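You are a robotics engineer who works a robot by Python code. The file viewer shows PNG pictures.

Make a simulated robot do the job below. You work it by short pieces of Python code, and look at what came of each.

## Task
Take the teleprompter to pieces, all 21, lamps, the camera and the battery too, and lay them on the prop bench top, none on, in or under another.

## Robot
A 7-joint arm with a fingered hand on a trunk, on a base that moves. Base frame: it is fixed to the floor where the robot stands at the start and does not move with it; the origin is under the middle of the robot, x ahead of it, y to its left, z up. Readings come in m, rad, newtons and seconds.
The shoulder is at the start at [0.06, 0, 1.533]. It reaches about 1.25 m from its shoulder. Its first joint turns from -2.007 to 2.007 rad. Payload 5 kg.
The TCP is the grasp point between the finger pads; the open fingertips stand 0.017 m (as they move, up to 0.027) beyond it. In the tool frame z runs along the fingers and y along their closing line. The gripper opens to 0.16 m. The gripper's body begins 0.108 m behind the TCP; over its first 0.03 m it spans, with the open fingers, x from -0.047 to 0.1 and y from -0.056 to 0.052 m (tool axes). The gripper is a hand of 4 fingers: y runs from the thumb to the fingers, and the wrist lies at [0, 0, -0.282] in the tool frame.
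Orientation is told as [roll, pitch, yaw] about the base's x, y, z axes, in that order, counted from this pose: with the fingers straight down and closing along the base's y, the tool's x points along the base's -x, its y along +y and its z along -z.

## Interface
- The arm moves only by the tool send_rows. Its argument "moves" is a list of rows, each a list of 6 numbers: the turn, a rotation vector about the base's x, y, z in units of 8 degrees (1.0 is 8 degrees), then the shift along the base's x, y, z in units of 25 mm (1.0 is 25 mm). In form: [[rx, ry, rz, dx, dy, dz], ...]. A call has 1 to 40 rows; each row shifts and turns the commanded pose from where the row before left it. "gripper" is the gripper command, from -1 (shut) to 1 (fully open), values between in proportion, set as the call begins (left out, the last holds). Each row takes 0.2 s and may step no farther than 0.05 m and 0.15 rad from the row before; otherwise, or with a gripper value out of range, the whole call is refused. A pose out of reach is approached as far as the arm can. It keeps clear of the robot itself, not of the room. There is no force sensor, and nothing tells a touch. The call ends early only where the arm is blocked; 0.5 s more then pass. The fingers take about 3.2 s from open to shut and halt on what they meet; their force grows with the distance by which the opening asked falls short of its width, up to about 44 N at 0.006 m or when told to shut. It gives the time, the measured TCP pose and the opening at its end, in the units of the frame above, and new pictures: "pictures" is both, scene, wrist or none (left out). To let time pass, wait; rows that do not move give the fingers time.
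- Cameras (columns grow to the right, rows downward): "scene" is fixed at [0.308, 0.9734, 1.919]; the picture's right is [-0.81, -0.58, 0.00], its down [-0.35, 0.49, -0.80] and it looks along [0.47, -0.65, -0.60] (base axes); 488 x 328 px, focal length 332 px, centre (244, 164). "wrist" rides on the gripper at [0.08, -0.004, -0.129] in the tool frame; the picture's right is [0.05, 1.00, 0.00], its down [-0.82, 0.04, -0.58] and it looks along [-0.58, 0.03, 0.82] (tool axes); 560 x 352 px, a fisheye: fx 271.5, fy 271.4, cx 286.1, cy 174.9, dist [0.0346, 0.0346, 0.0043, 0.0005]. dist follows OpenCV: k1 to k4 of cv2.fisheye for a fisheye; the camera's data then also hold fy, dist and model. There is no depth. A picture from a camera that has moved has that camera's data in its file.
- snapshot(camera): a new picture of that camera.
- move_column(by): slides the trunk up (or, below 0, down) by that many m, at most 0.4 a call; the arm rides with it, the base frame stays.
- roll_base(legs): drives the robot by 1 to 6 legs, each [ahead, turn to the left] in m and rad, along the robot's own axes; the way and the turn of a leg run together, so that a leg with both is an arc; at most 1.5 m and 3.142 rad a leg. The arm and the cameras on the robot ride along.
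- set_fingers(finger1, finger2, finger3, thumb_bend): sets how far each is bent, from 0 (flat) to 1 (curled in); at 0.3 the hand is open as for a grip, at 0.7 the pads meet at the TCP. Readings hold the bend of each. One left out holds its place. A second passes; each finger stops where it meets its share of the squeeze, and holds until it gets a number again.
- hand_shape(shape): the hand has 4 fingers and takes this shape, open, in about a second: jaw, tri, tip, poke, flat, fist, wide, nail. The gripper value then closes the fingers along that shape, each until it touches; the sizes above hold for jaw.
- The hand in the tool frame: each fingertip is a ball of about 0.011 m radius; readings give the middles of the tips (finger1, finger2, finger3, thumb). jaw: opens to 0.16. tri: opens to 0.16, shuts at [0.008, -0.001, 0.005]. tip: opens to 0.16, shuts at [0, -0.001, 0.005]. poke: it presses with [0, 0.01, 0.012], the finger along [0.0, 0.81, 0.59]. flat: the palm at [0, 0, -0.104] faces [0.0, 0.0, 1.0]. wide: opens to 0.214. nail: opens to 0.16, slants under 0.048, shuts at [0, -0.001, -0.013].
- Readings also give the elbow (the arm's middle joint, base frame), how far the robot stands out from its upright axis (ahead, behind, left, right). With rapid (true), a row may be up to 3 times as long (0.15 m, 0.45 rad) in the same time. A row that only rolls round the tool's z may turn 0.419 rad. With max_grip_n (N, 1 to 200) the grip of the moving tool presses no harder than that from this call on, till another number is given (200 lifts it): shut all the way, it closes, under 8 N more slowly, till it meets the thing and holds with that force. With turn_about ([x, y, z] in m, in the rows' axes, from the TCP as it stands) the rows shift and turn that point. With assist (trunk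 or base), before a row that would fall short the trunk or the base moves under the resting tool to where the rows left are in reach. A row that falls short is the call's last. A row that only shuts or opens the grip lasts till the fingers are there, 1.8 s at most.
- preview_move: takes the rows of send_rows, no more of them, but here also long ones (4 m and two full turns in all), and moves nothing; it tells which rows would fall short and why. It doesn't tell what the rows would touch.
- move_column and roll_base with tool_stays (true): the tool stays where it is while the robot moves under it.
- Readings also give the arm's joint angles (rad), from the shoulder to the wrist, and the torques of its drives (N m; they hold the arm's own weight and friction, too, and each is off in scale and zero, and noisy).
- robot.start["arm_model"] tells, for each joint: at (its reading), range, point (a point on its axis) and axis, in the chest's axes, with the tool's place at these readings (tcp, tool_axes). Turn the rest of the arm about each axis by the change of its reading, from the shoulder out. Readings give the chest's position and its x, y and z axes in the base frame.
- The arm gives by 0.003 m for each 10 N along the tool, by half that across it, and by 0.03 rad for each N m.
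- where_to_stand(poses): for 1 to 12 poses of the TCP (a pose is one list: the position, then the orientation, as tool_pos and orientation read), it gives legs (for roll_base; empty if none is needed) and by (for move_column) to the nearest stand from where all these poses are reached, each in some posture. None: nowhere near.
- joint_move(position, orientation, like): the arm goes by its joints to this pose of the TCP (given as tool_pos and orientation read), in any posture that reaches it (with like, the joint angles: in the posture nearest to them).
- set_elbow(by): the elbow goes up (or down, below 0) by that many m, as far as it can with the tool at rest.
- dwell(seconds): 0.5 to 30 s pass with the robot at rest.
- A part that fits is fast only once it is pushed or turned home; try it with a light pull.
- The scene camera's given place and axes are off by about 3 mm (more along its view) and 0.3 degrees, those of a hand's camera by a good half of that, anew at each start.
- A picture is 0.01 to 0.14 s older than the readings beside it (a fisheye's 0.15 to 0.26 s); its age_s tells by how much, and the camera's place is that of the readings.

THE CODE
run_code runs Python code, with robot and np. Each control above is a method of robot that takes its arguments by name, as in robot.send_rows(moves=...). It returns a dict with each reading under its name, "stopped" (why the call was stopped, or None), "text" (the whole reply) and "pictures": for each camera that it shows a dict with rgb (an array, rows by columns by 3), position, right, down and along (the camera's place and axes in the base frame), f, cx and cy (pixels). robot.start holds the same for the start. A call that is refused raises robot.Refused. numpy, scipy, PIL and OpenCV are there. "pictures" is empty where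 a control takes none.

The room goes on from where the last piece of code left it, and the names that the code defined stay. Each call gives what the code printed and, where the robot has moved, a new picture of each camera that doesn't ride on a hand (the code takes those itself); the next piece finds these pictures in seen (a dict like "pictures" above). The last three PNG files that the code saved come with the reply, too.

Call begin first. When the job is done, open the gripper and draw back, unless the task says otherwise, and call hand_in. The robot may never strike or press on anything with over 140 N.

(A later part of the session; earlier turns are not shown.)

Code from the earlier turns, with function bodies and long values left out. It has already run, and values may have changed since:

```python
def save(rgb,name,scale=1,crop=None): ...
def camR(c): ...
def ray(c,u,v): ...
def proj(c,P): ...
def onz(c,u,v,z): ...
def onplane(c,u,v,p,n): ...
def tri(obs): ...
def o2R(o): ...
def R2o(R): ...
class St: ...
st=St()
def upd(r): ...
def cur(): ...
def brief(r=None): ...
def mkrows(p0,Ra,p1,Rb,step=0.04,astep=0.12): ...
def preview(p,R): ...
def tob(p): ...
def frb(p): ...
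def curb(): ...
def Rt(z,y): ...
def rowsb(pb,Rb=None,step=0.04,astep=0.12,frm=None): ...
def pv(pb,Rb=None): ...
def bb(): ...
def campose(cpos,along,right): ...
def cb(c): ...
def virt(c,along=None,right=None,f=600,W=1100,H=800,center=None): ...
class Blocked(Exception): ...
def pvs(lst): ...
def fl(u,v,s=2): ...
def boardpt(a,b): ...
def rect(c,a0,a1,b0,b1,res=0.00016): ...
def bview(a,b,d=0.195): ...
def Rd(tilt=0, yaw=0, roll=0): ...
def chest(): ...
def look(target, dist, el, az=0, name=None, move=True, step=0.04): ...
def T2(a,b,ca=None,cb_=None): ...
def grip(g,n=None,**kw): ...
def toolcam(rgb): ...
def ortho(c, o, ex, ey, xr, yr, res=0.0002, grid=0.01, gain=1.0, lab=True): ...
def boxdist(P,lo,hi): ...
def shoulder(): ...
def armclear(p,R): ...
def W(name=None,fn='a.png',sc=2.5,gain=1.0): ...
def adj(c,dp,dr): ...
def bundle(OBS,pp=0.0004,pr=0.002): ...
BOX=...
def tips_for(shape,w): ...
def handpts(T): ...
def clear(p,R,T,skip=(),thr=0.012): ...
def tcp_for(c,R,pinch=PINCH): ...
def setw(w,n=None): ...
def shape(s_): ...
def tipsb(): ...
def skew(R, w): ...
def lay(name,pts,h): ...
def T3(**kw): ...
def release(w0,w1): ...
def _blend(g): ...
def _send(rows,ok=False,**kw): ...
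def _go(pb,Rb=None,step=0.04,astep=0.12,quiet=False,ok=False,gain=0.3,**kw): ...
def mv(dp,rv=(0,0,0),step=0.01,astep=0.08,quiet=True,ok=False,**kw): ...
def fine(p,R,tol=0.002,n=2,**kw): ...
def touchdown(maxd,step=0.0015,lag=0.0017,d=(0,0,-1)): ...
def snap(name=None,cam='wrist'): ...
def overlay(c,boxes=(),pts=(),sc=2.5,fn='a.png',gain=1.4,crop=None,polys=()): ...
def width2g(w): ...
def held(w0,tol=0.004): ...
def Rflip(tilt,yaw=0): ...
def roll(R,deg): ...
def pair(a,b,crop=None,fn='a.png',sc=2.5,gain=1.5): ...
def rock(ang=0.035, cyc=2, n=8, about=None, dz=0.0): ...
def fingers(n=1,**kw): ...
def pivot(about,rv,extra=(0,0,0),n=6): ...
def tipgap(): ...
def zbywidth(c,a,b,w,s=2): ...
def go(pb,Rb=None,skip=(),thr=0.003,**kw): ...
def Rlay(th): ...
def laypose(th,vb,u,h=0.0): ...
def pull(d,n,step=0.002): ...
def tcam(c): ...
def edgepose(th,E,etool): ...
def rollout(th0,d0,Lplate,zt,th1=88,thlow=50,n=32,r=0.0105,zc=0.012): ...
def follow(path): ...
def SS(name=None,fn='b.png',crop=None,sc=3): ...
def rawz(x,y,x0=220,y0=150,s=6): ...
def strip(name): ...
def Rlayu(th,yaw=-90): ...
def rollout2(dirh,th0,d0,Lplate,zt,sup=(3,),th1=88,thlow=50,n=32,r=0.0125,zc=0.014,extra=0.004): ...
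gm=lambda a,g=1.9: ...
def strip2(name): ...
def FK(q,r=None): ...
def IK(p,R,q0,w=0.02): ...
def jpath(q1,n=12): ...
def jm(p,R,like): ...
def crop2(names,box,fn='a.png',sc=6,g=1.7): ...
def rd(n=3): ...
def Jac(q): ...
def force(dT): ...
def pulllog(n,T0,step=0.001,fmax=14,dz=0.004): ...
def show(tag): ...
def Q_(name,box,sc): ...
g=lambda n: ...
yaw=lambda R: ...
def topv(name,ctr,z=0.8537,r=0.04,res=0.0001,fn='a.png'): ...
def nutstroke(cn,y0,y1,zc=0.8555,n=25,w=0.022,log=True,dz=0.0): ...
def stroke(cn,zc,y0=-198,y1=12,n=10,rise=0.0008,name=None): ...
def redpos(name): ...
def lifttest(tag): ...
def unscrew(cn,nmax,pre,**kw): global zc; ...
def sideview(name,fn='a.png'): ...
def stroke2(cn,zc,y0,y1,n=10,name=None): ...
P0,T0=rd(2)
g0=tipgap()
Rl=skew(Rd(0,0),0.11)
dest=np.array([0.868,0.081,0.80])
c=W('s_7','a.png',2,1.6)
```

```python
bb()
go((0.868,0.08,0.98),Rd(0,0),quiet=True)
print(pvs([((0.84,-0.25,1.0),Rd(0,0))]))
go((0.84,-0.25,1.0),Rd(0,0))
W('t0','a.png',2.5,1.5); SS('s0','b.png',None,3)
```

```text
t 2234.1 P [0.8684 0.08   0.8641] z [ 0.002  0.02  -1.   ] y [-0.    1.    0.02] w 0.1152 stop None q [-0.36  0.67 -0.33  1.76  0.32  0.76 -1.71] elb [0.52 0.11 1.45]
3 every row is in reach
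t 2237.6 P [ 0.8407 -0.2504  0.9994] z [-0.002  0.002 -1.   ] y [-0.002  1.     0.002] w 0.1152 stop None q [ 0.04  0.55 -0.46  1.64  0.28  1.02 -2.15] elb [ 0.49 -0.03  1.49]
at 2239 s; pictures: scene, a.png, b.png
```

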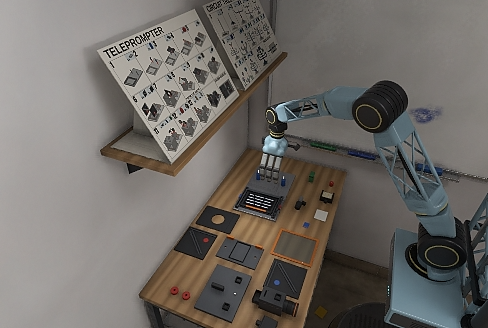

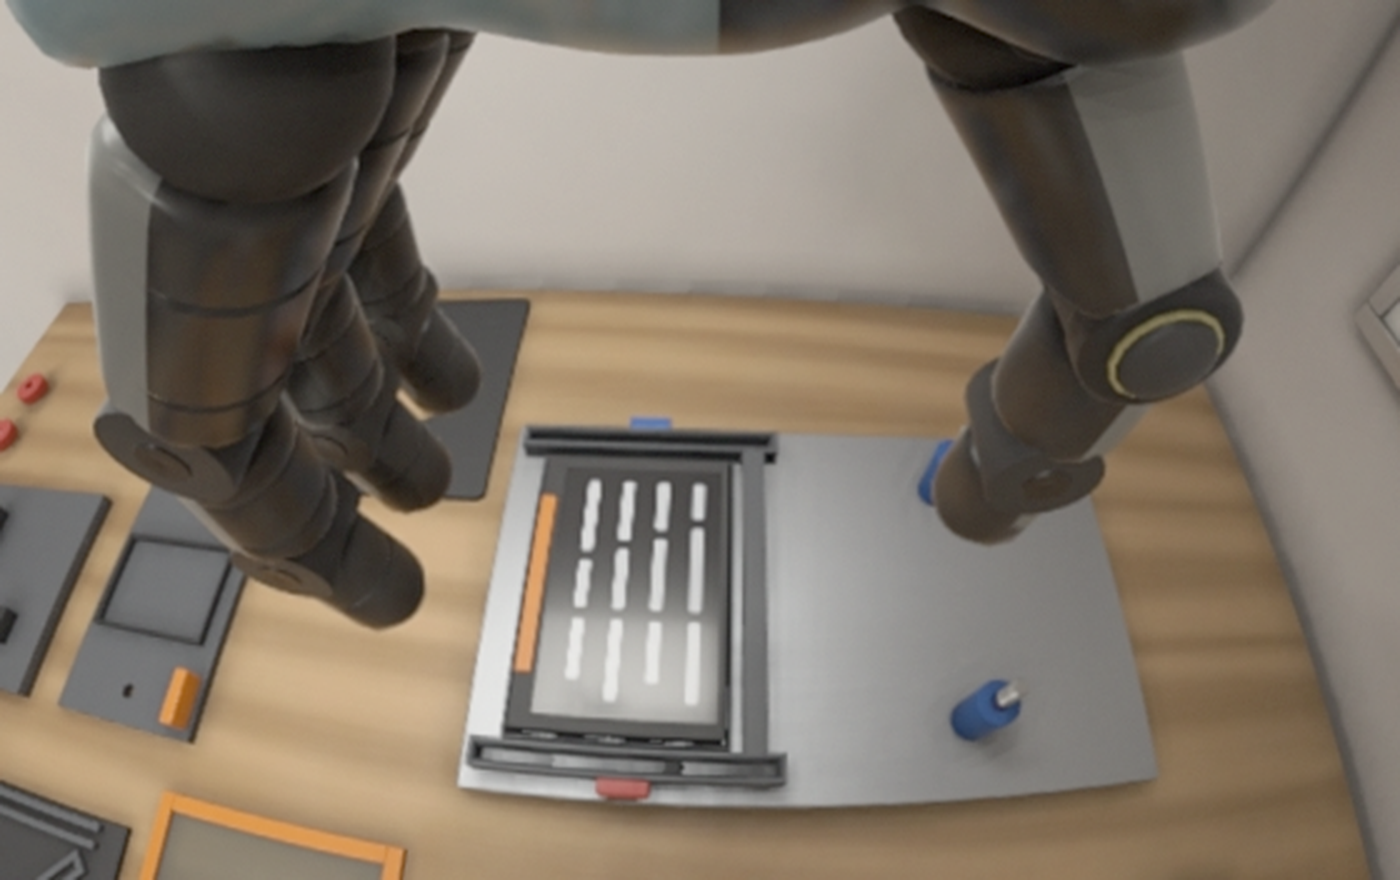

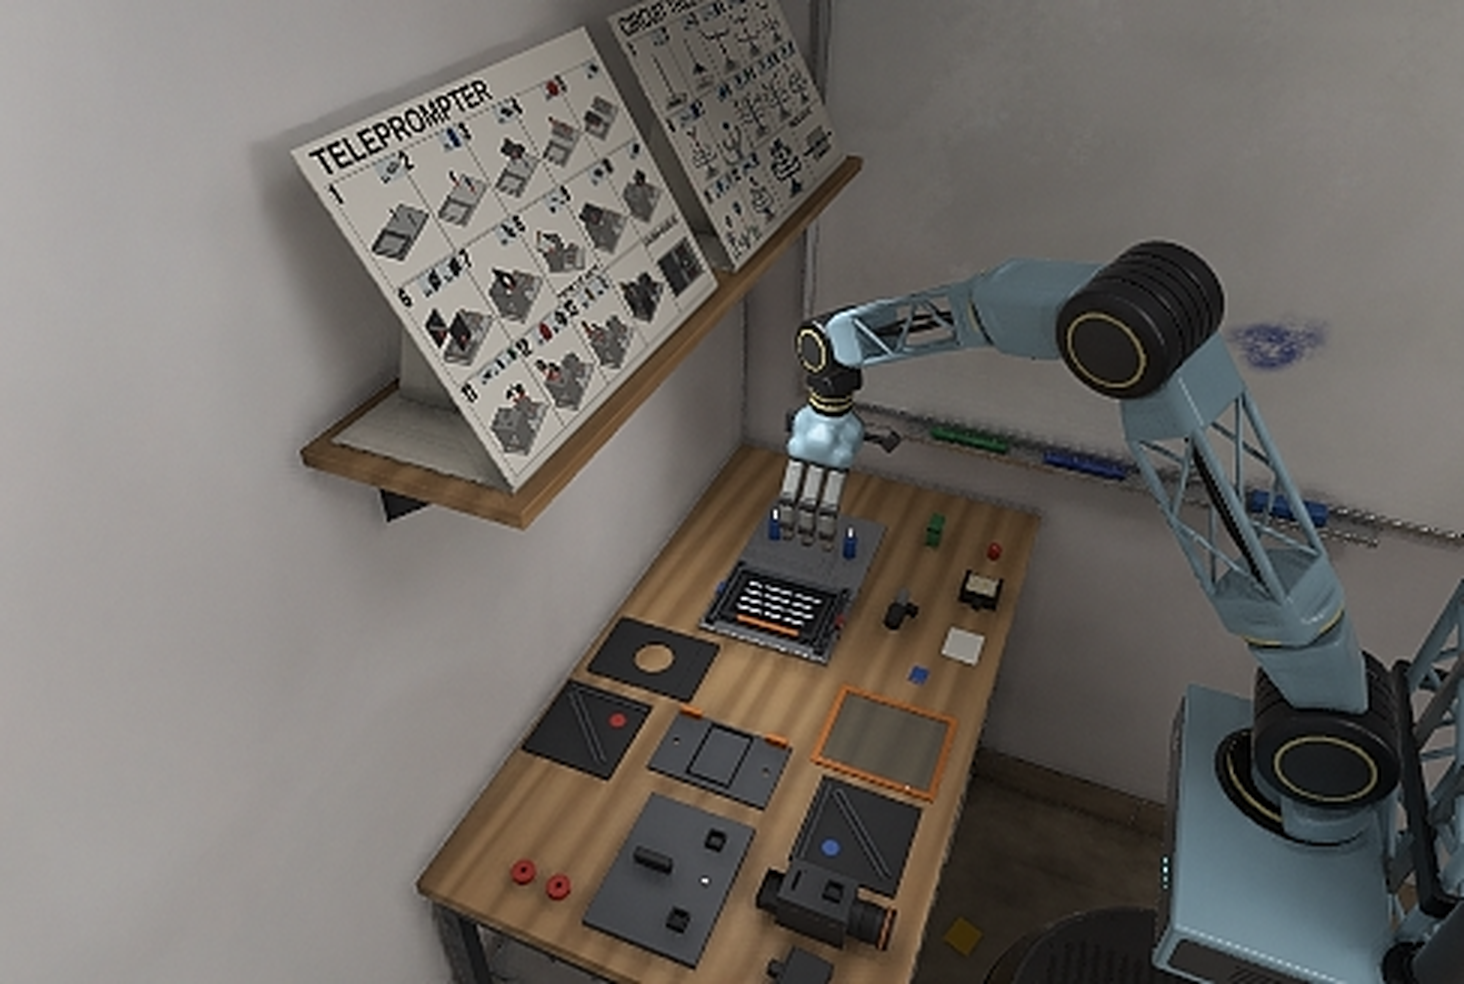

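```python
setw(0.06)
fine(np.array([0.8285,-0.393,0.90]),Rd(0,0))
c=snap('n1')
def cyl(u,v,r,z,n=24): return [np.array([u+r*np.cos(a),v+r*np.sin(a),z]) for a in np.linspace(0,2*np.pi,n,endpoint=False)]
overlay(c,polys=[cyl(.8285,-.394,.011,.795),cyl(.8285,-.394,.011,.8325),cyl(.8285,-.394,.004,.859),cyl(.9655,-.392,.011,.795),cyl(.9655,-.392,.011,.8325),cyl(.9655,-.392,.004,.859)],sc=5,crop=(400,250,1000,800),fn='a.png')
W('n1b','b.png',2.5,1.5)
```

```text
t 2242.7 P [ 0.8295 -0.3934  0.8984] z [-0.     0.003 -1.   ] y [-0.001  1.     0.003] w 0.0592 stop None q [ 0.28  0.74 -0.41  1.55  0.34  0.93 -2.37] elb [ 0.54 -0.12  1.42]
at 2244 s; pictures: scene, a.png, b.png
```

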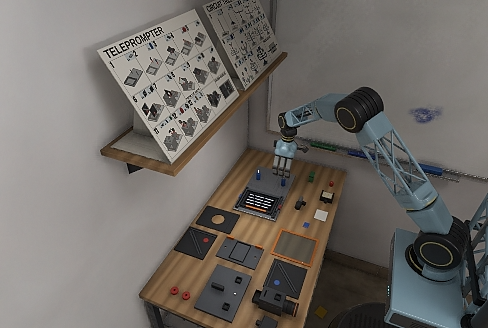

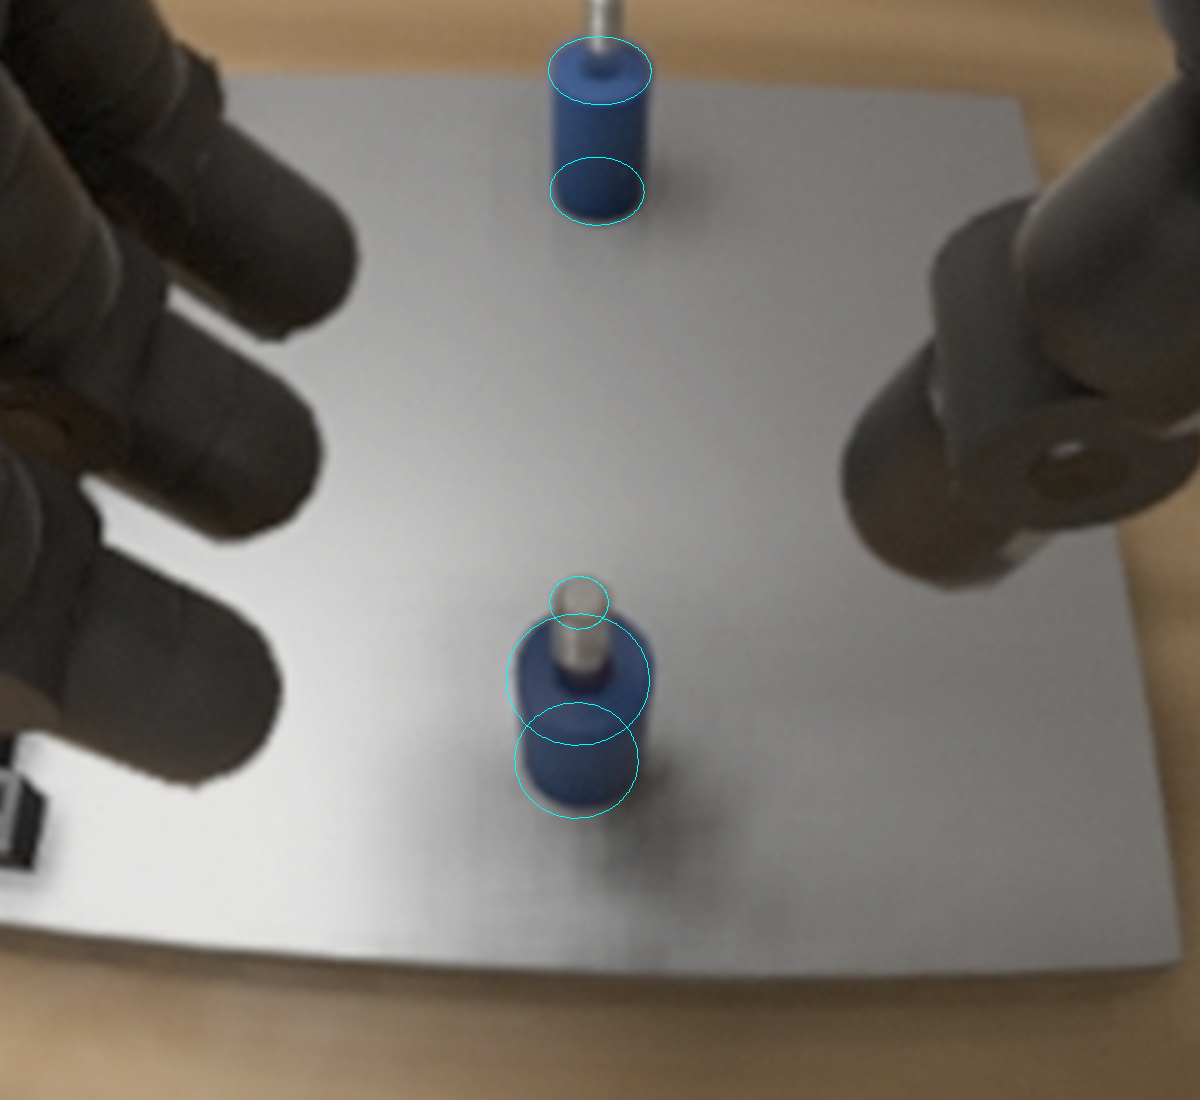

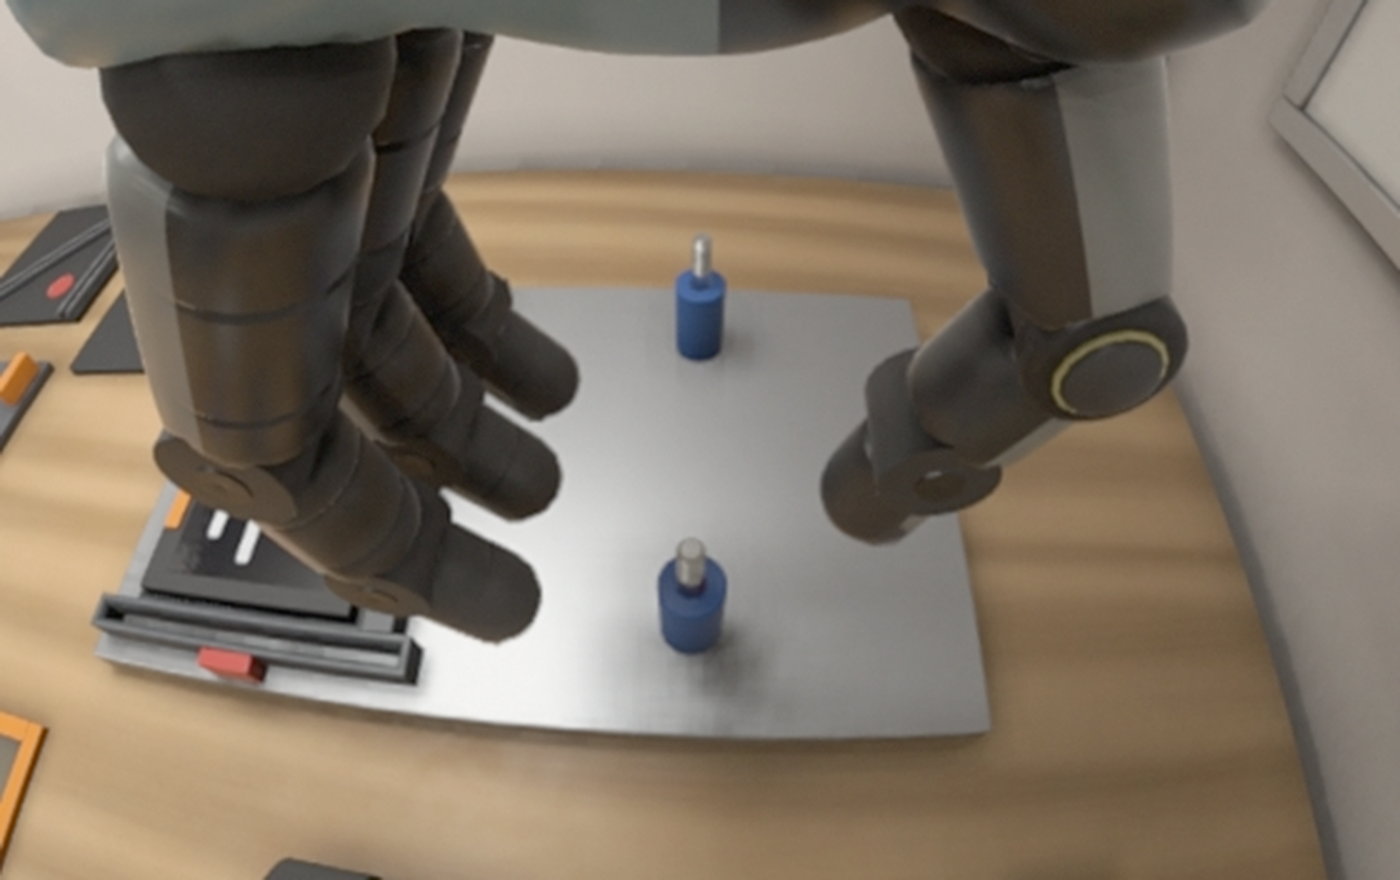

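```python
setw(0.045)
pN=np.array([0.8300,-0.3947,0.821])
tp=tcp_for(pN,Rd(0,0))
print(tp)
fine(tp+[0,0,0.04],Rd(0,0),skip=('spN','pinN'),tol=0.001)
fine(tp,Rd(0,0),skip=('spN','pinN'),tol=0.001,step=0.01)
print(tipsb().round(4))
c=snap('n2')
overlay(c,polys=[cyl(.830,-.3947,.011,.795),cyl(.830,-.3947,.011,.8325),cyl(.830,-.3947,.004,.859)],pts=[tipsb()[1],tipsb()[3]],sc=5,crop=(400,250,1000,800),fn='a.png')
```

```text
[ 0.83   -0.3937  0.826 ]
t 2246.7 P [ 0.8306 -0.3936  0.8659] z [ 0.001 -0.003 -1.   ] y [ 0.     1.    -0.003] w 0.0447 stop None q [ 0.29  0.77 -0.39  1.56  0.35  0.88 -2.37] elb [ 0.55 -0.13  1.41]
t 2249.0 P [ 0.8303 -0.3953  0.8267] z [ 0.001 -0.002 -1.   ] y [-0.001  1.    -0.002] w 0.0447 stop None q [ 0.3   0.83 -0.38  1.57  0.38  0.82 -2.4 ] elb [ 0.57 -0.14  1.39]
[[ 0.8004 -0.3622  0.8206]
 [ 0.8298 -0.3627  0.8206]
 [ 0.8603 -0.3628  0.8205]
 [ 0.8305 -0.4298  0.8229]]
at 2250 s; pictures: scene, a.png
```

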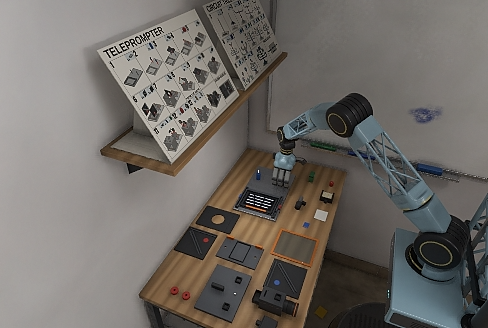

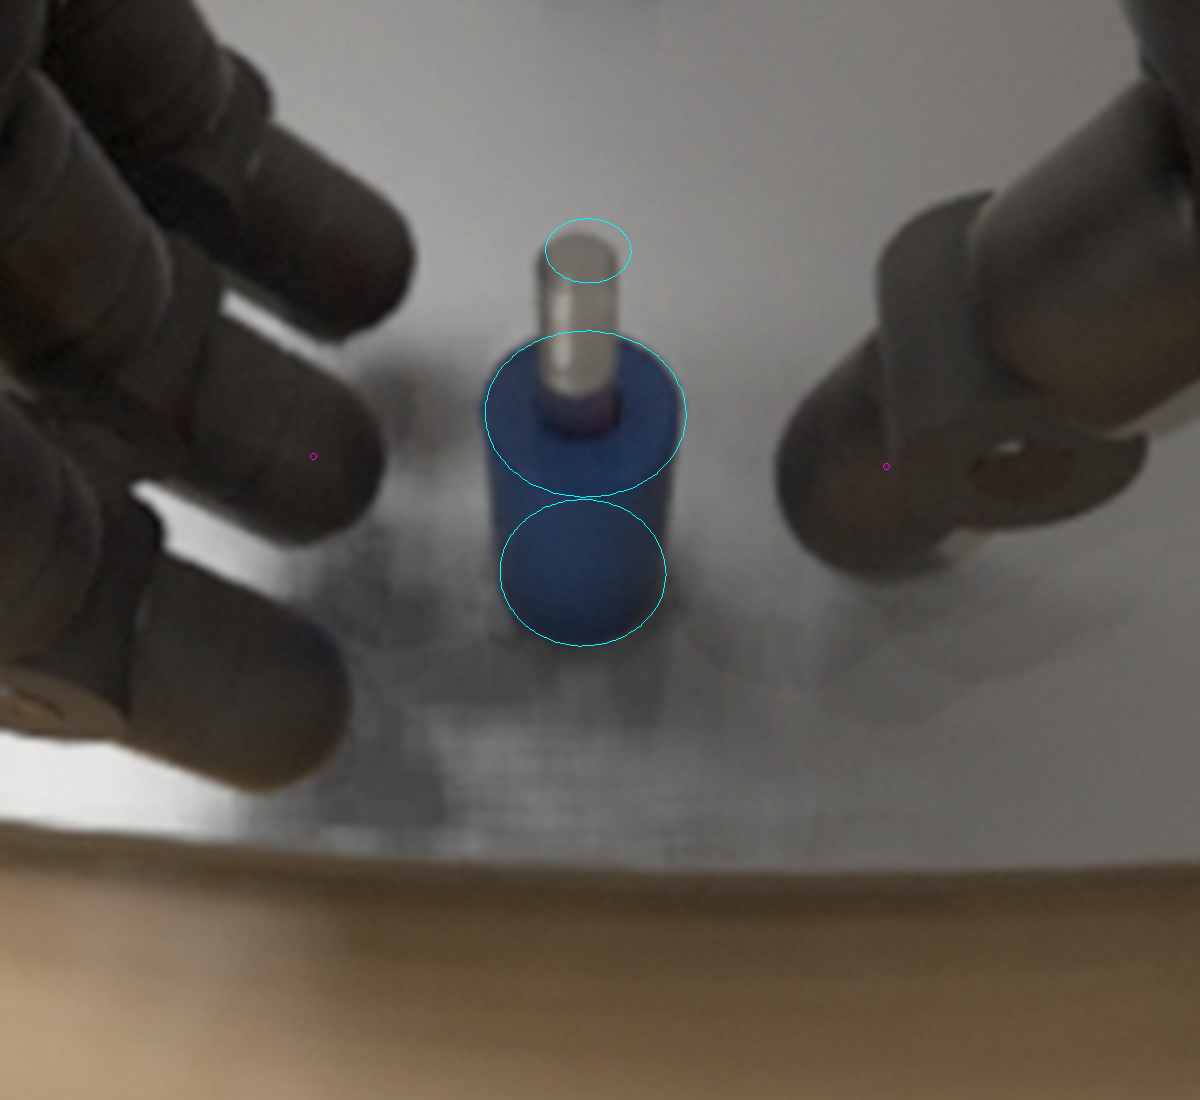

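```python
P0,T0=rd(3)
print(setw(0,8)); print(np.round(st.r['fingertips'],4).tolist())
show('closed')
pulllog(8,T0,step=0.001,fmax=10,dz=0.005)
W('n3','a.png',2.5,1.5)
```

```text
0.0092
[[0.0301, 0.0024, 0.0048], [0.0002, 0.021, 0.0059], [-0.0299, 0.0066, 0.0048], [0.0003, -0.0202, 0.0041]]
closed [ 0.8294 -0.3956  0.8263] -0.1 [-0.9  2.   2.5] 0.0412
[ 0.8311 -0.3933  0.8269] 0.3 [0.7 3.7 2.5] 0.0412
[ 0.8309 -0.3933  0.827 ] 1.2 [0.8 2.3 0.7] 0.0412
[ 0.8304 -0.3944  0.8284] 0.8 [0.3 4.3 0.6] 0.0412
[ 0.8297 -0.3951  0.8293] 0.9 [0.7 2.9 0.2] 0.0412
[ 0.8296 -0.3943  0.8303] 0.9 [0.1 4.1 1.4] 0.0412
[ 0.8291 -0.3952  0.8318] 0.4 [1.6 2.7 1.1] 0.0412
at 2259 s; pictures: scene, a.png
```

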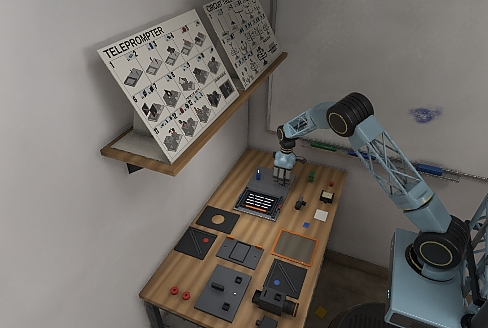

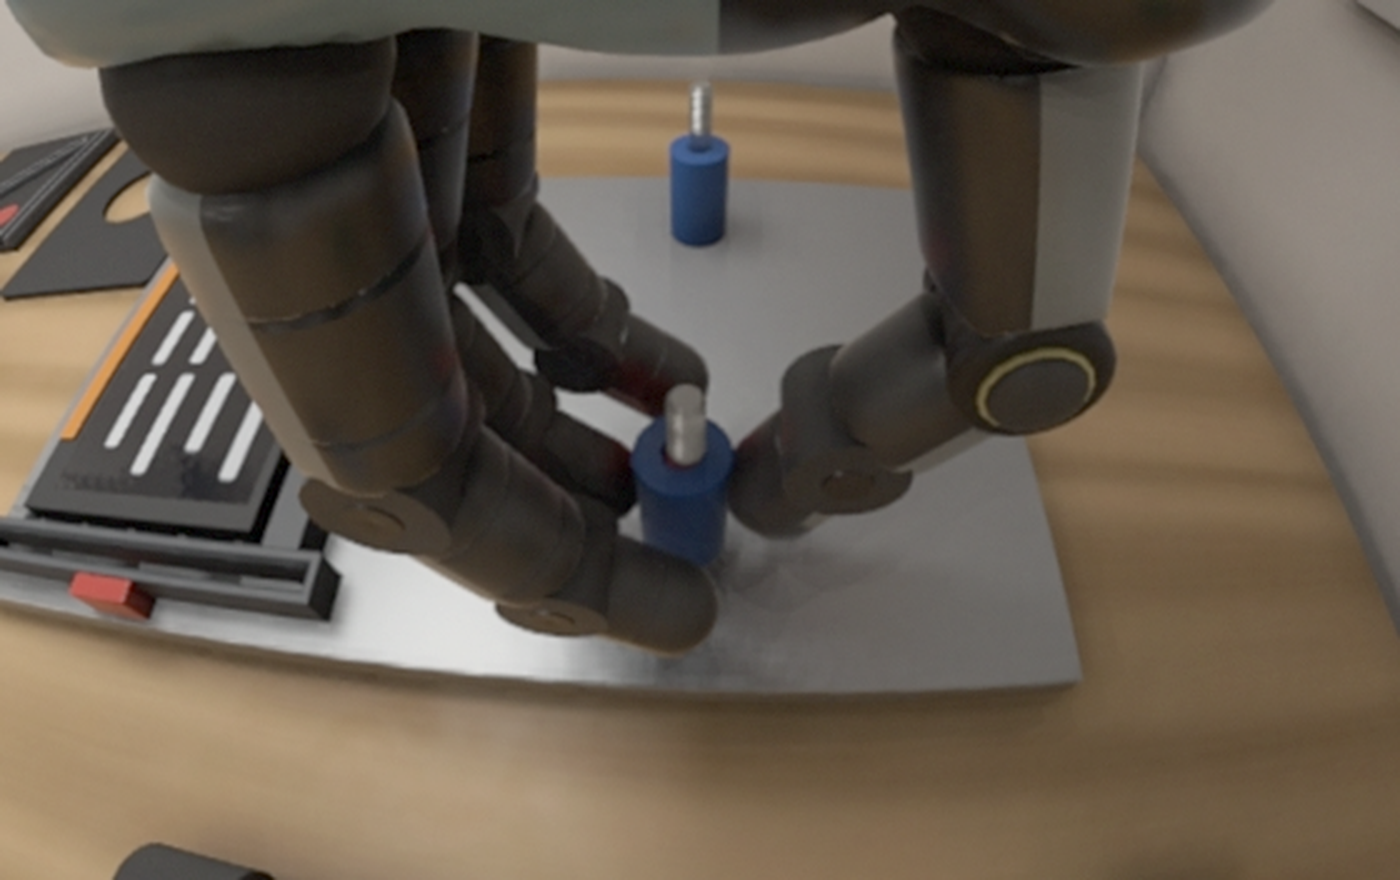

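```python
pulllog(14,T0,step=0.003,fmax=9,dz=0.036)
W('n4','a.png',2.5,1.5)
```

```text
[ 0.8308 -0.3945  0.8348] 0.4 [-1.4  3.6  0.7] 0.0403
[ 0.8305 -0.3941  0.8378] 0.4 [ 0.3  2.6 -0.2] 0.0403
[ 0.8305 -0.3952  0.8404] 0.8 [1.2 2.8 0.8] 0.0403
[ 0.8302 -0.395   0.843 ] 1.2 [0.9 3.4 1.4] 0.0403
[ 0.8306 -0.3948  0.8466] 0.6 [ 2.6  2.6 -1.1] 0.0403
[ 0.8305 -0.3952  0.8496] 0.6 [ 2.6  1.2 -0.7] 0.0403
[ 0.8304 -0.3944  0.8526] 0.6 [ 1.3  2.8 -0.9] 0.0403
[ 0.8313 -0.3939  0.8551] 1.1 [ 0.8  2.3 -0.3] 0.0403
[ 0.8298 -0.393   0.8582] 1.0 [0.6 1.8 0.7] 0.0403
[ 0.8299 -0.3933  0.8617] 0.5 [ 1.9  0.7 -1.7] 0.0403
[ 0.8307 -0.3952  0.8662] -1.0 [ 1.5  1.9 -1.1] 0.0403
[ 0.8302 -0.3944  0.8686] -0.4 [ 0.5  1.  -1.2] 0.0403
at 2270 s; pictures: scene, a.png
```

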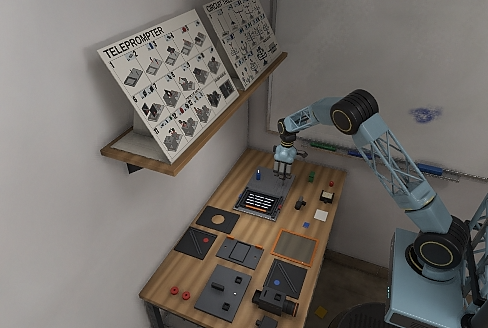

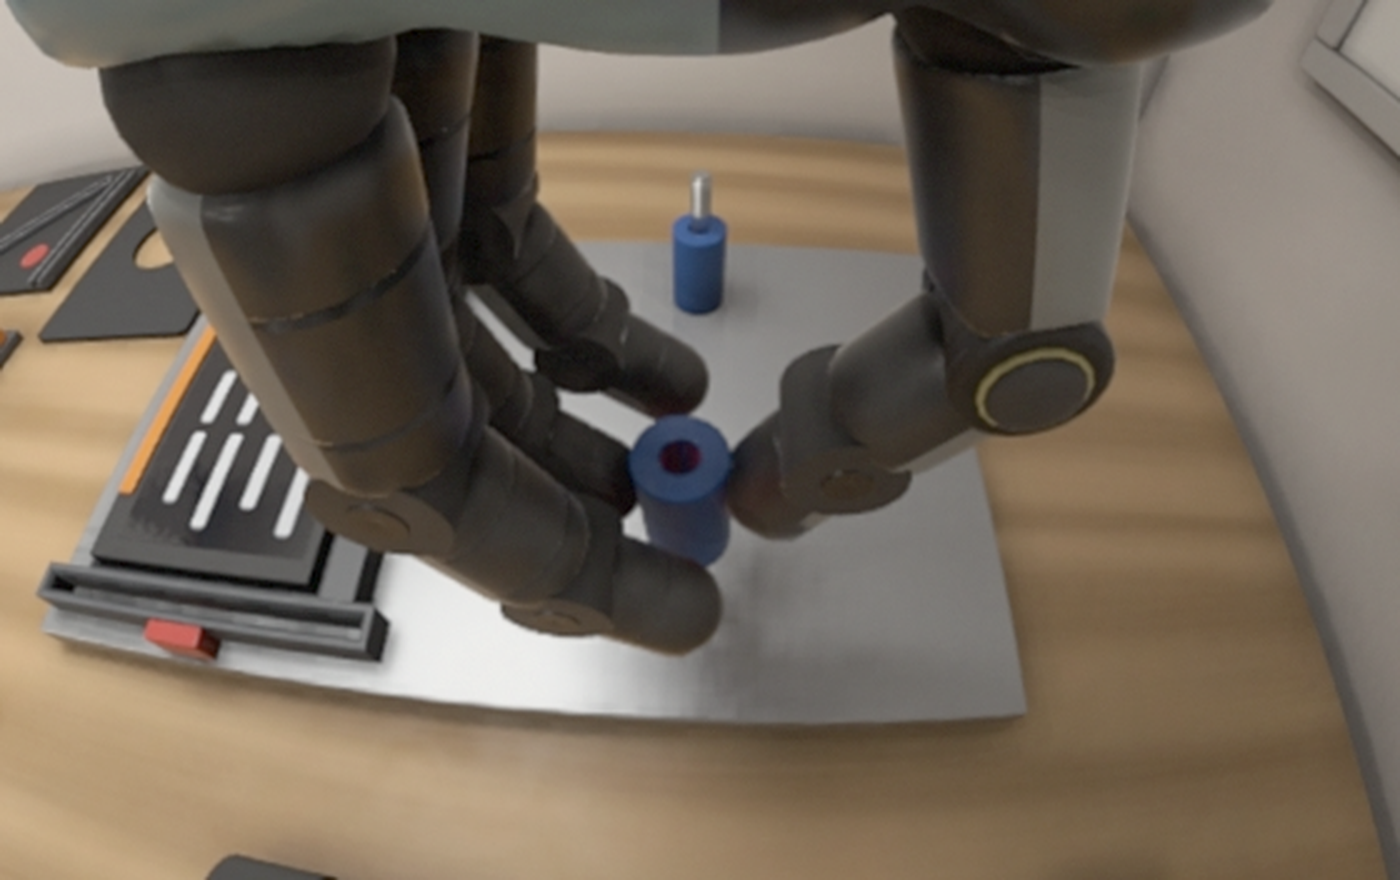

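```python
pulllog(14,T0,step=0.003,fmax=9,dz=0.038)
g0=tipgap(); print(g0)
BOX.pop('spN'); BOX['pinN']=((0.826,-0.399,0.795),(0.834,-0.391,0.859))
mv((0,0,0.01))
W('n5','a.png',2,1.5)
go((0.735,-0.417,0.915),Rd(0,0),step=0.015,quiet=True)
fine(np.array([0.735,-0.417,0.822]),Rd(0,0),step=0.015)
print(tipgap(),clear(*curb(),st.r['fingertips'],thr=0.03))
W('n6','b.png',2,1.5)
```

```text
[ 0.8308 -0.3932  0.8711] 0.1 [ 1.4  0.3 -0.8] 0.0393
[ 0.831  -0.3939  0.8747] -0.5 [ 1.2 -1.2 -1.6] 0.0411
[ 0.8295 -0.3931  0.8785] -1.3 [ 0.7  0.2 -2.6] 0.0411
[ 0.8314 -0.3948  0.8793] 0.9 [ 2.6 -0.8 -2.7] 0.0409
[ 0.8308 -0.3938  0.8822] 1.0 [ 2.3 -0.3 -1.1] 0.0409
[ 0.8299 -0.394   0.8863] -0.1 [ 3.  -1.5 -2.3] 0.0403
[ 0.8303 -0.3938  0.8894] -0.2 [ 2.6 -0.9 -2.8] 0.0403
[ 0.8325 -0.3938  0.8927] -0.5 [ 2.7 -1.8 -2.6] 0.0403
[ 0.8307 -0.394   0.8954] -0.2 [ 4.7 -2.2 -3. ] 0.0403
[ 0.831  -0.3931  0.8974] 0.8 [ 1.7 -0.9 -1.7] 0.0403
[ 0.8307 -0.3925  0.901 ] 0.2 [ 3.  -2.1 -1.9] 0.0403
[ 0.8294 -0.3928  0.9043] -0.1 [ 4.1 -1.9 -4. ] 0.0403
[ 0.8303 -0.3929  0.9074] -0.2 [ 3.6 -1.8 -3.7] 0.0403
0.0403
t 2285.8 P [ 0.7357 -0.4164  0.8213] z [ 0.002 -0.003 -1.   ] y [ 0.     1.    -0.003] w 0.0074 stop None q [ 0.38  0.74 -0.38  1.77  0.39  0.71 -2.53] elb [ 0.53 -0.15  1.42]
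0.0403 [('base', 'f3.0', 21.7), ('table', 'f1.0', 22.0)]
at 2286 s; pictures: scene, a.png, b.png
```

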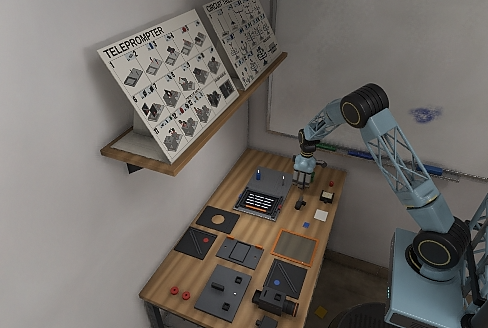

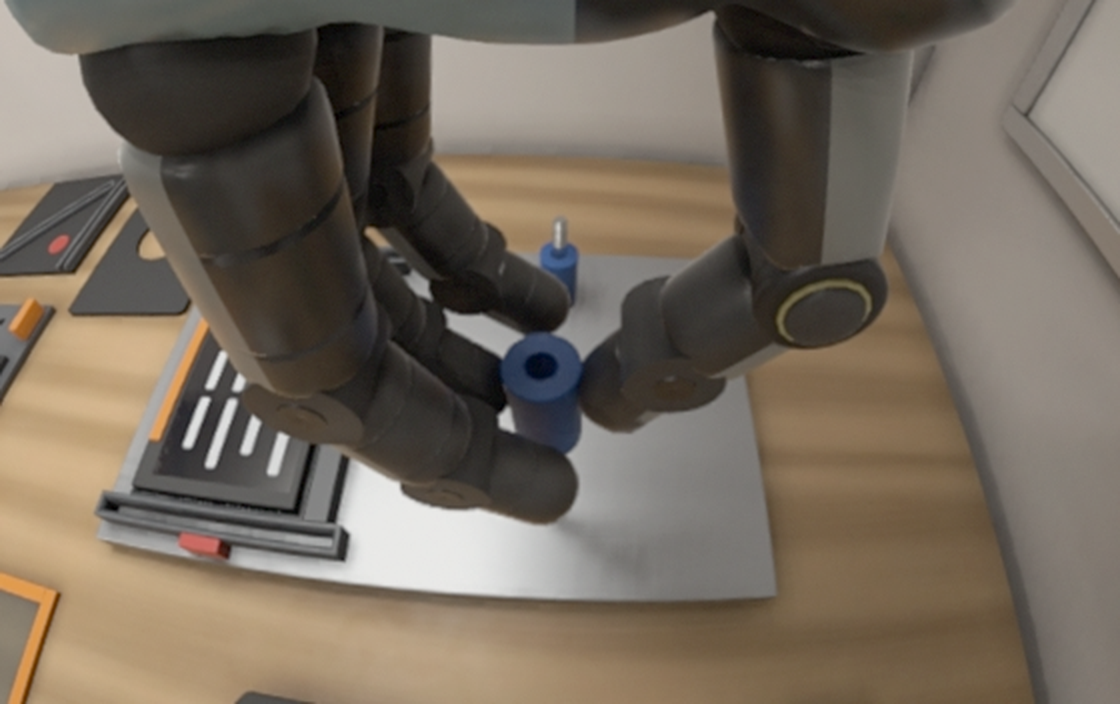

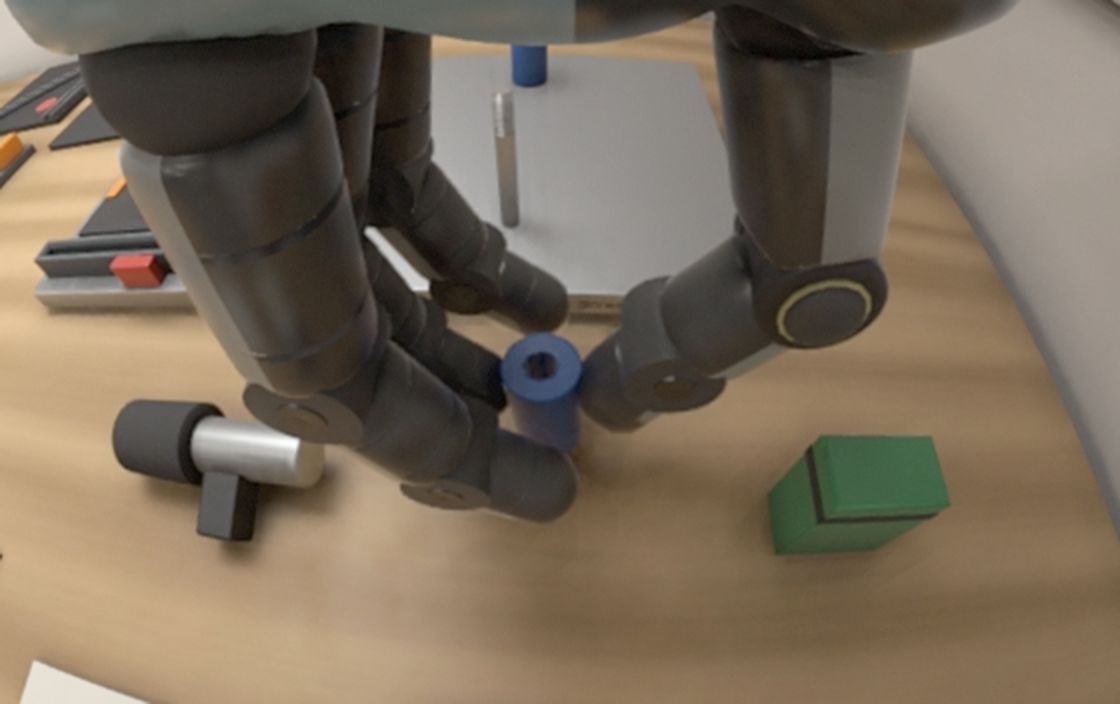

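```python
P0,T0=rd(2)
for i in range(9):
    mv((0,0,-0.001)); P=show('dn')
    if P[2]-st.cmd[0][2]>0.0015 and i>4: break
W('n7','a.png',2,1.5)
```

```text
dn [ 0.7353 -0.4166  0.8212] -0.4 [-0. -1.  0.] 0.0403
dn [ 0.7361 -0.4175  0.8203] -0.5 [-0.9  0.   3.1] 0.0403
dn [ 0.7354 -0.4171  0.8191] -0.3 [-1.3 -0.9  3. ] 0.0403
dn [ 0.7355 -0.4161  0.8187] -0.9 [-0.6 -0.5  1. ] 0.0403
dn [ 0.7354 -0.4168  0.8179] -1.1 [-1.   0.8  2.1] 0.0403
dn [ 0.7346 -0.4162  0.816 ] -0.2 [-0.6 -0.3  3. ] 0.0403
dn [ 0.7346 -0.4162  0.8161] -1.3 [-0.3  0.1  0.4] 0.0403
dn [ 0.7362 -0.4177  0.8144] -0.6 [-0.7  1.1  4.4] 0.0403
dn [ 0.7346 -0.4174  0.8125] 0.3 [-0.9  0.3  2.9] 0.0403
at 2294 s; pictures: scene, a.png
```

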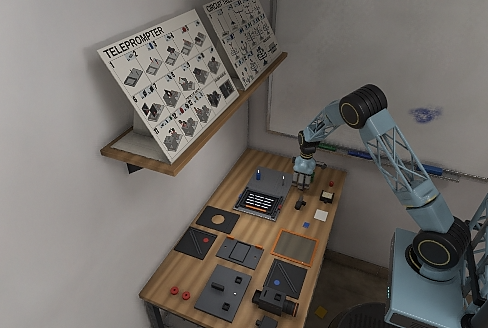

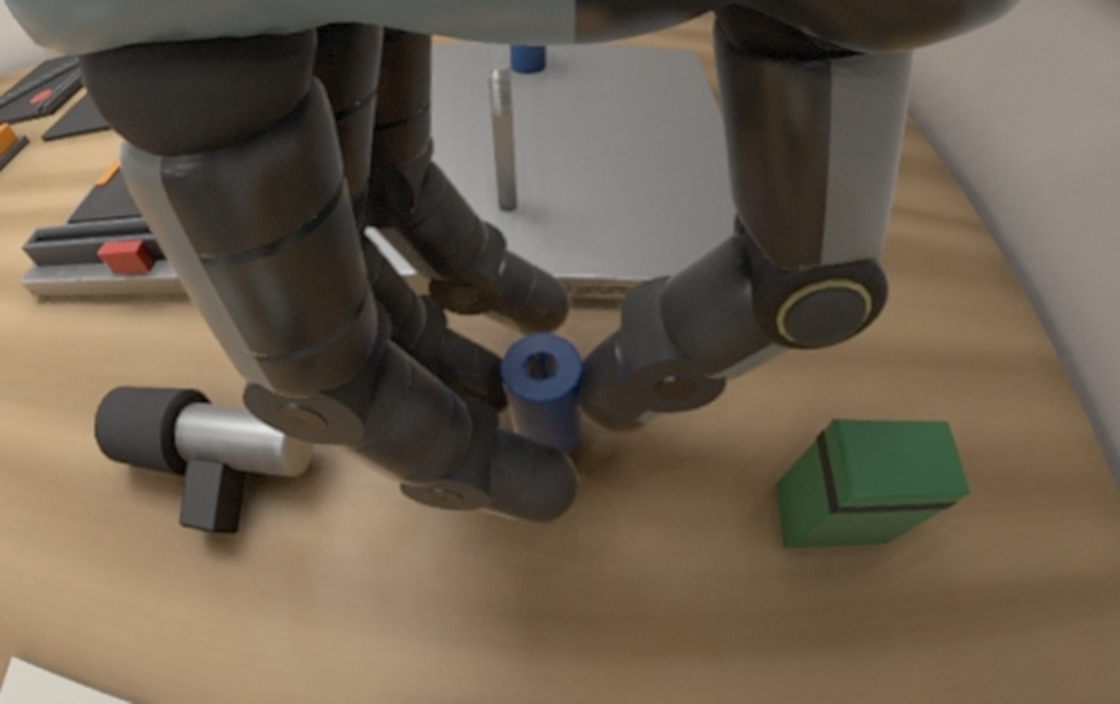

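```python
for i in range(4):
    mv((0,0,-0.0008)); P=show('dn')
    if P[2]-st.cmd[0][2]>0.0015: break
W('n8',None); crop2(['n7','n8'],(220,140,330,270),'a.png',6)
```

```text
dn [ 0.7346 -0.4174  0.8126] -0.6 [-0.3 -0.4  1.8] 0.0403
dn [ 0.735  -0.4172  0.8115] -0.3 [-0.5 -0.8 -0.2] 0.0403
dn [ 0.7352 -0.4181  0.8109] -0.5 [-0.5  0.2 -0.1] 0.0403
dn [ 0.7353 -0.4182  0.8107] -1.1 [-1.1  2.  -0.6] 0.0403
at 2298 s; pictures: scene, a.png
```

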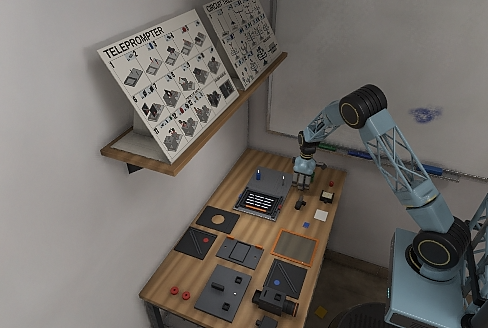

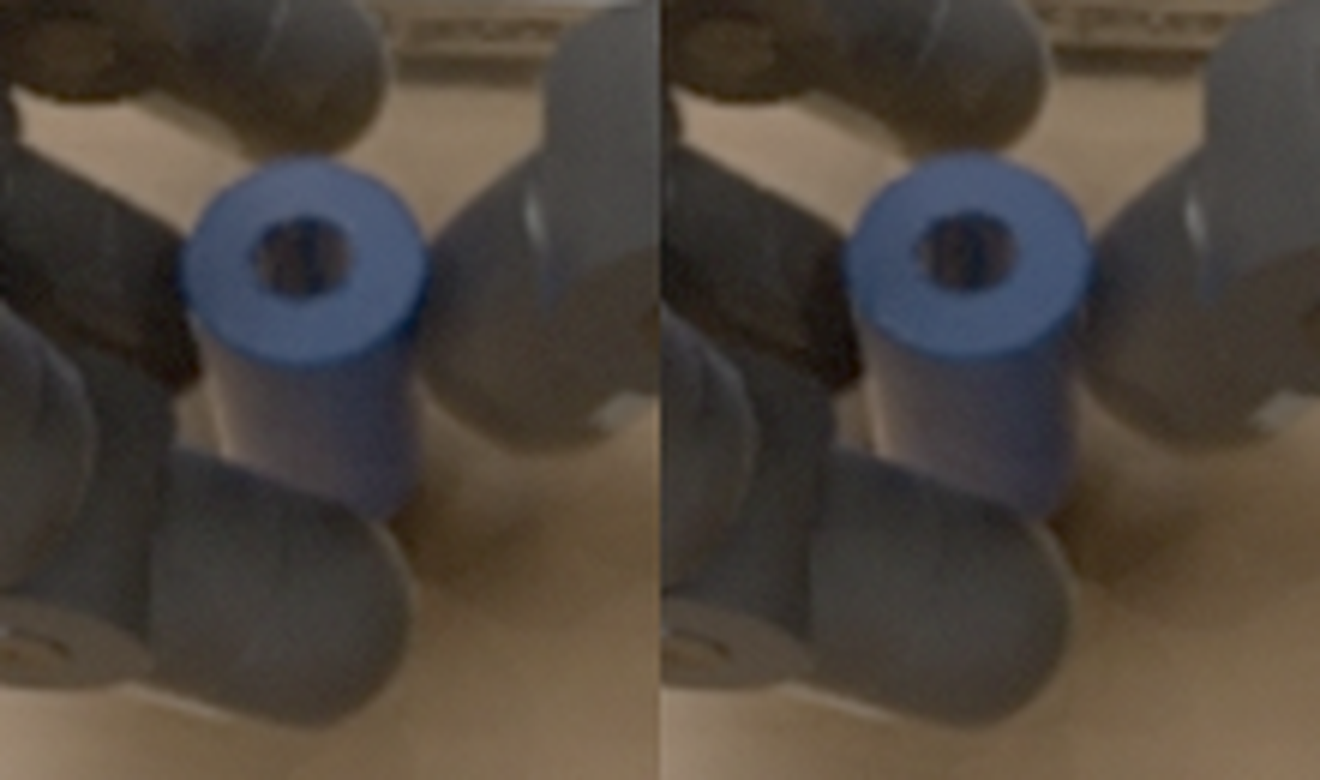

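```python
release(0.016,0.042); print(tipgap())
go(curb()[0]+[0,0,0.09],Rd(0,0),step=0.015,quiet=True)
W('n9','b.png',2,1.5)
BOX['sp1_']=((0.724,-0.43,0.782),(0.747,-0.407,0.82))
setw(0.045)
go((0.966,-0.3915,0.91),Rd(0,0),quiet=True)
pF=np.array([0.9660,-0.3925,0.821]); tp=tcp_for(pF,Rd(0,0))
fine(tp+[0,0,0.04],Rd(0,0),skip=('spF','pinF'),tol=0.001)
c=snap('f1')
overlay(c,polys=[cyl(*pF[:2],.011,.795),cyl(*pF[:2],.011,.8325),cyl(*pF[:2],.004,.859)],pts=[tipsb()[1],tipsb()[3]],sc=5,crop=(400,250,1000,800),fn='a.png')
```

```text
0.0628
t 2307.9 P [ 0.9661 -0.3921  0.8658] z [ 0.002 -0.004 -1.   ] y [ 0.     1.    -0.004] w 0.0432 stop None q [ 0.28  1.   -0.38  1.11  0.36  1.1  -2.23] elb [ 0.62 -0.14  1.32]
at 2308 s; pictures: scene, b.png, a.png
```

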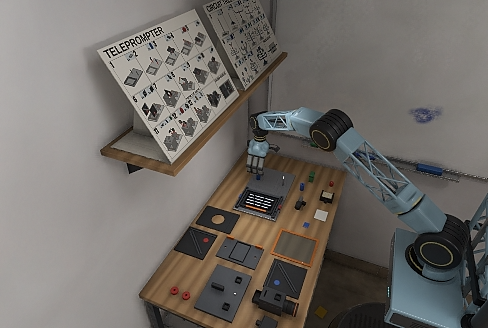

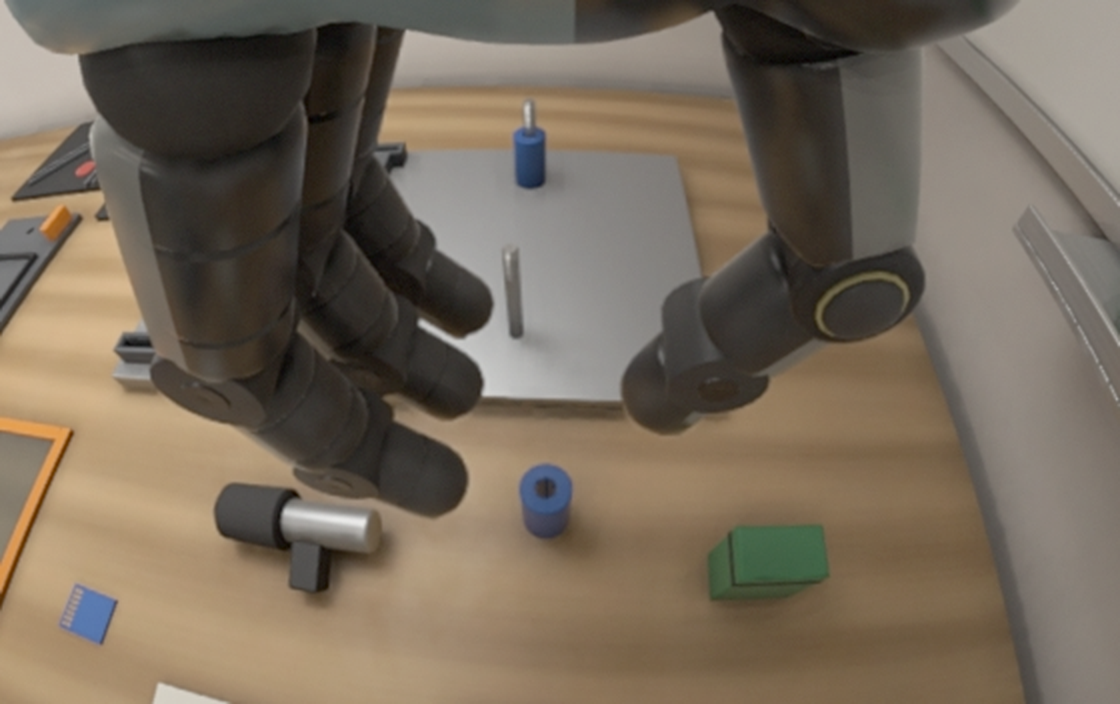

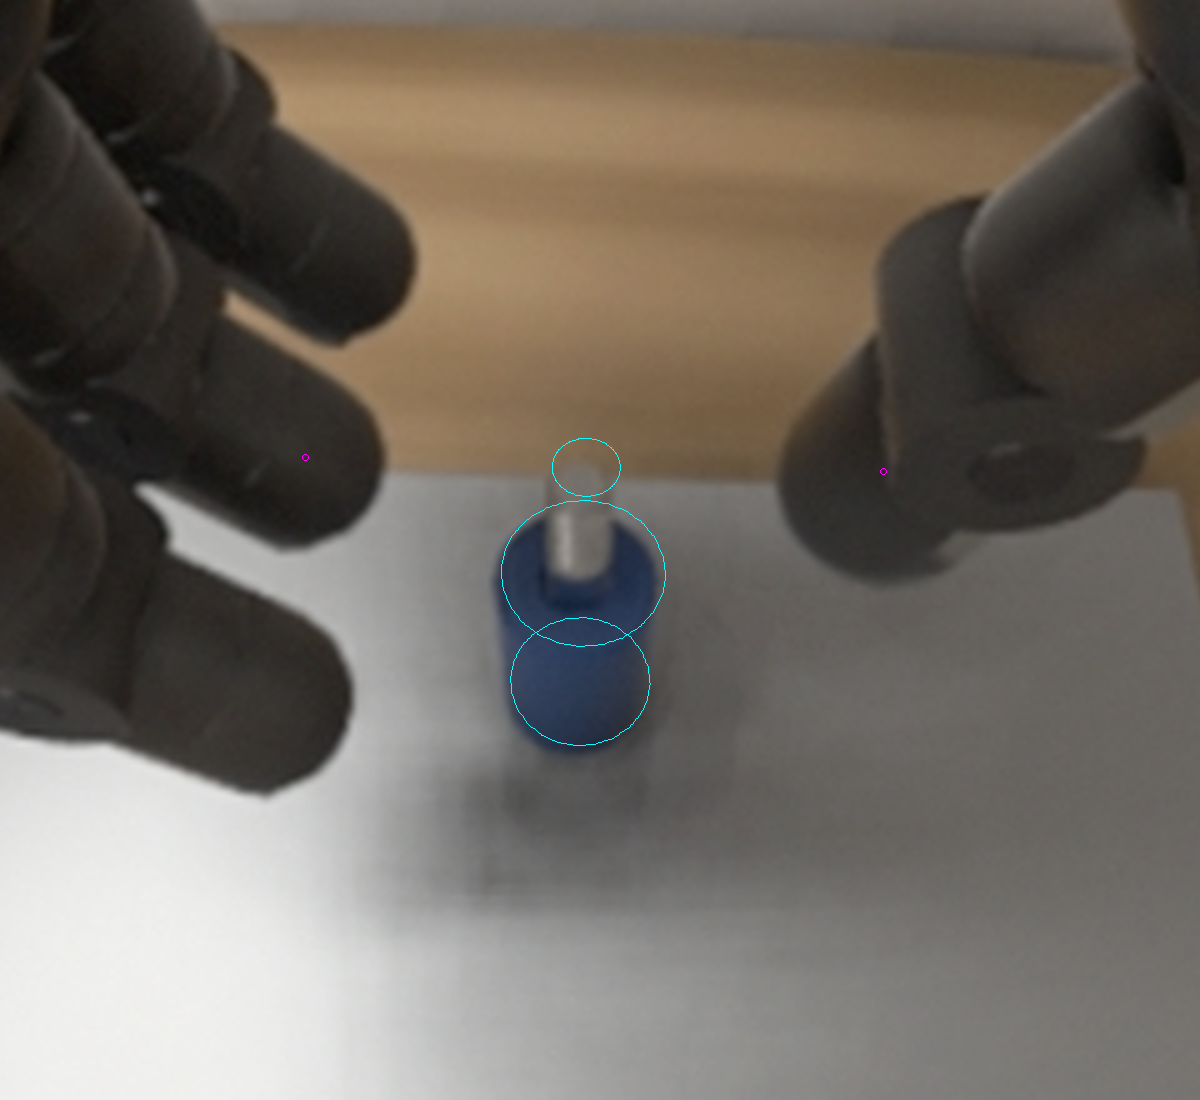

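```python
pF=np.array([0.9645,-0.3915,0.820]); tp=tcp_for(pF,Rd(0,0))
fine(tp,Rd(0,0),skip=('spF','pinF'),tol=0.001,step=0.01)
c=snap('f2')
overlay(c,polys=[cyl(*pF[:2],.011,.795),cyl(*pF[:2],.011,.8325),cyl(*pF[:2],.004,.859)],pts=[tipsb()[1],tipsb()[3]],sc=5,crop=(400,250,1000,800),fn='a.png')
crop2(['n2','f2'],(190,130,370,270),'b.png',4)
```

```text
t 2310.7 P [ 0.9651 -0.3905  0.825 ] z [-0.004  0.005 -1.   ] y [0.    1.    0.005] w 0.0432 stop None q [ 0.28  1.04 -0.38  1.12  0.38  1.06 -2.24] elb [ 0.63 -0.14  1.3 ]
at 2311 s; pictures: scene, a.png, b.png
```

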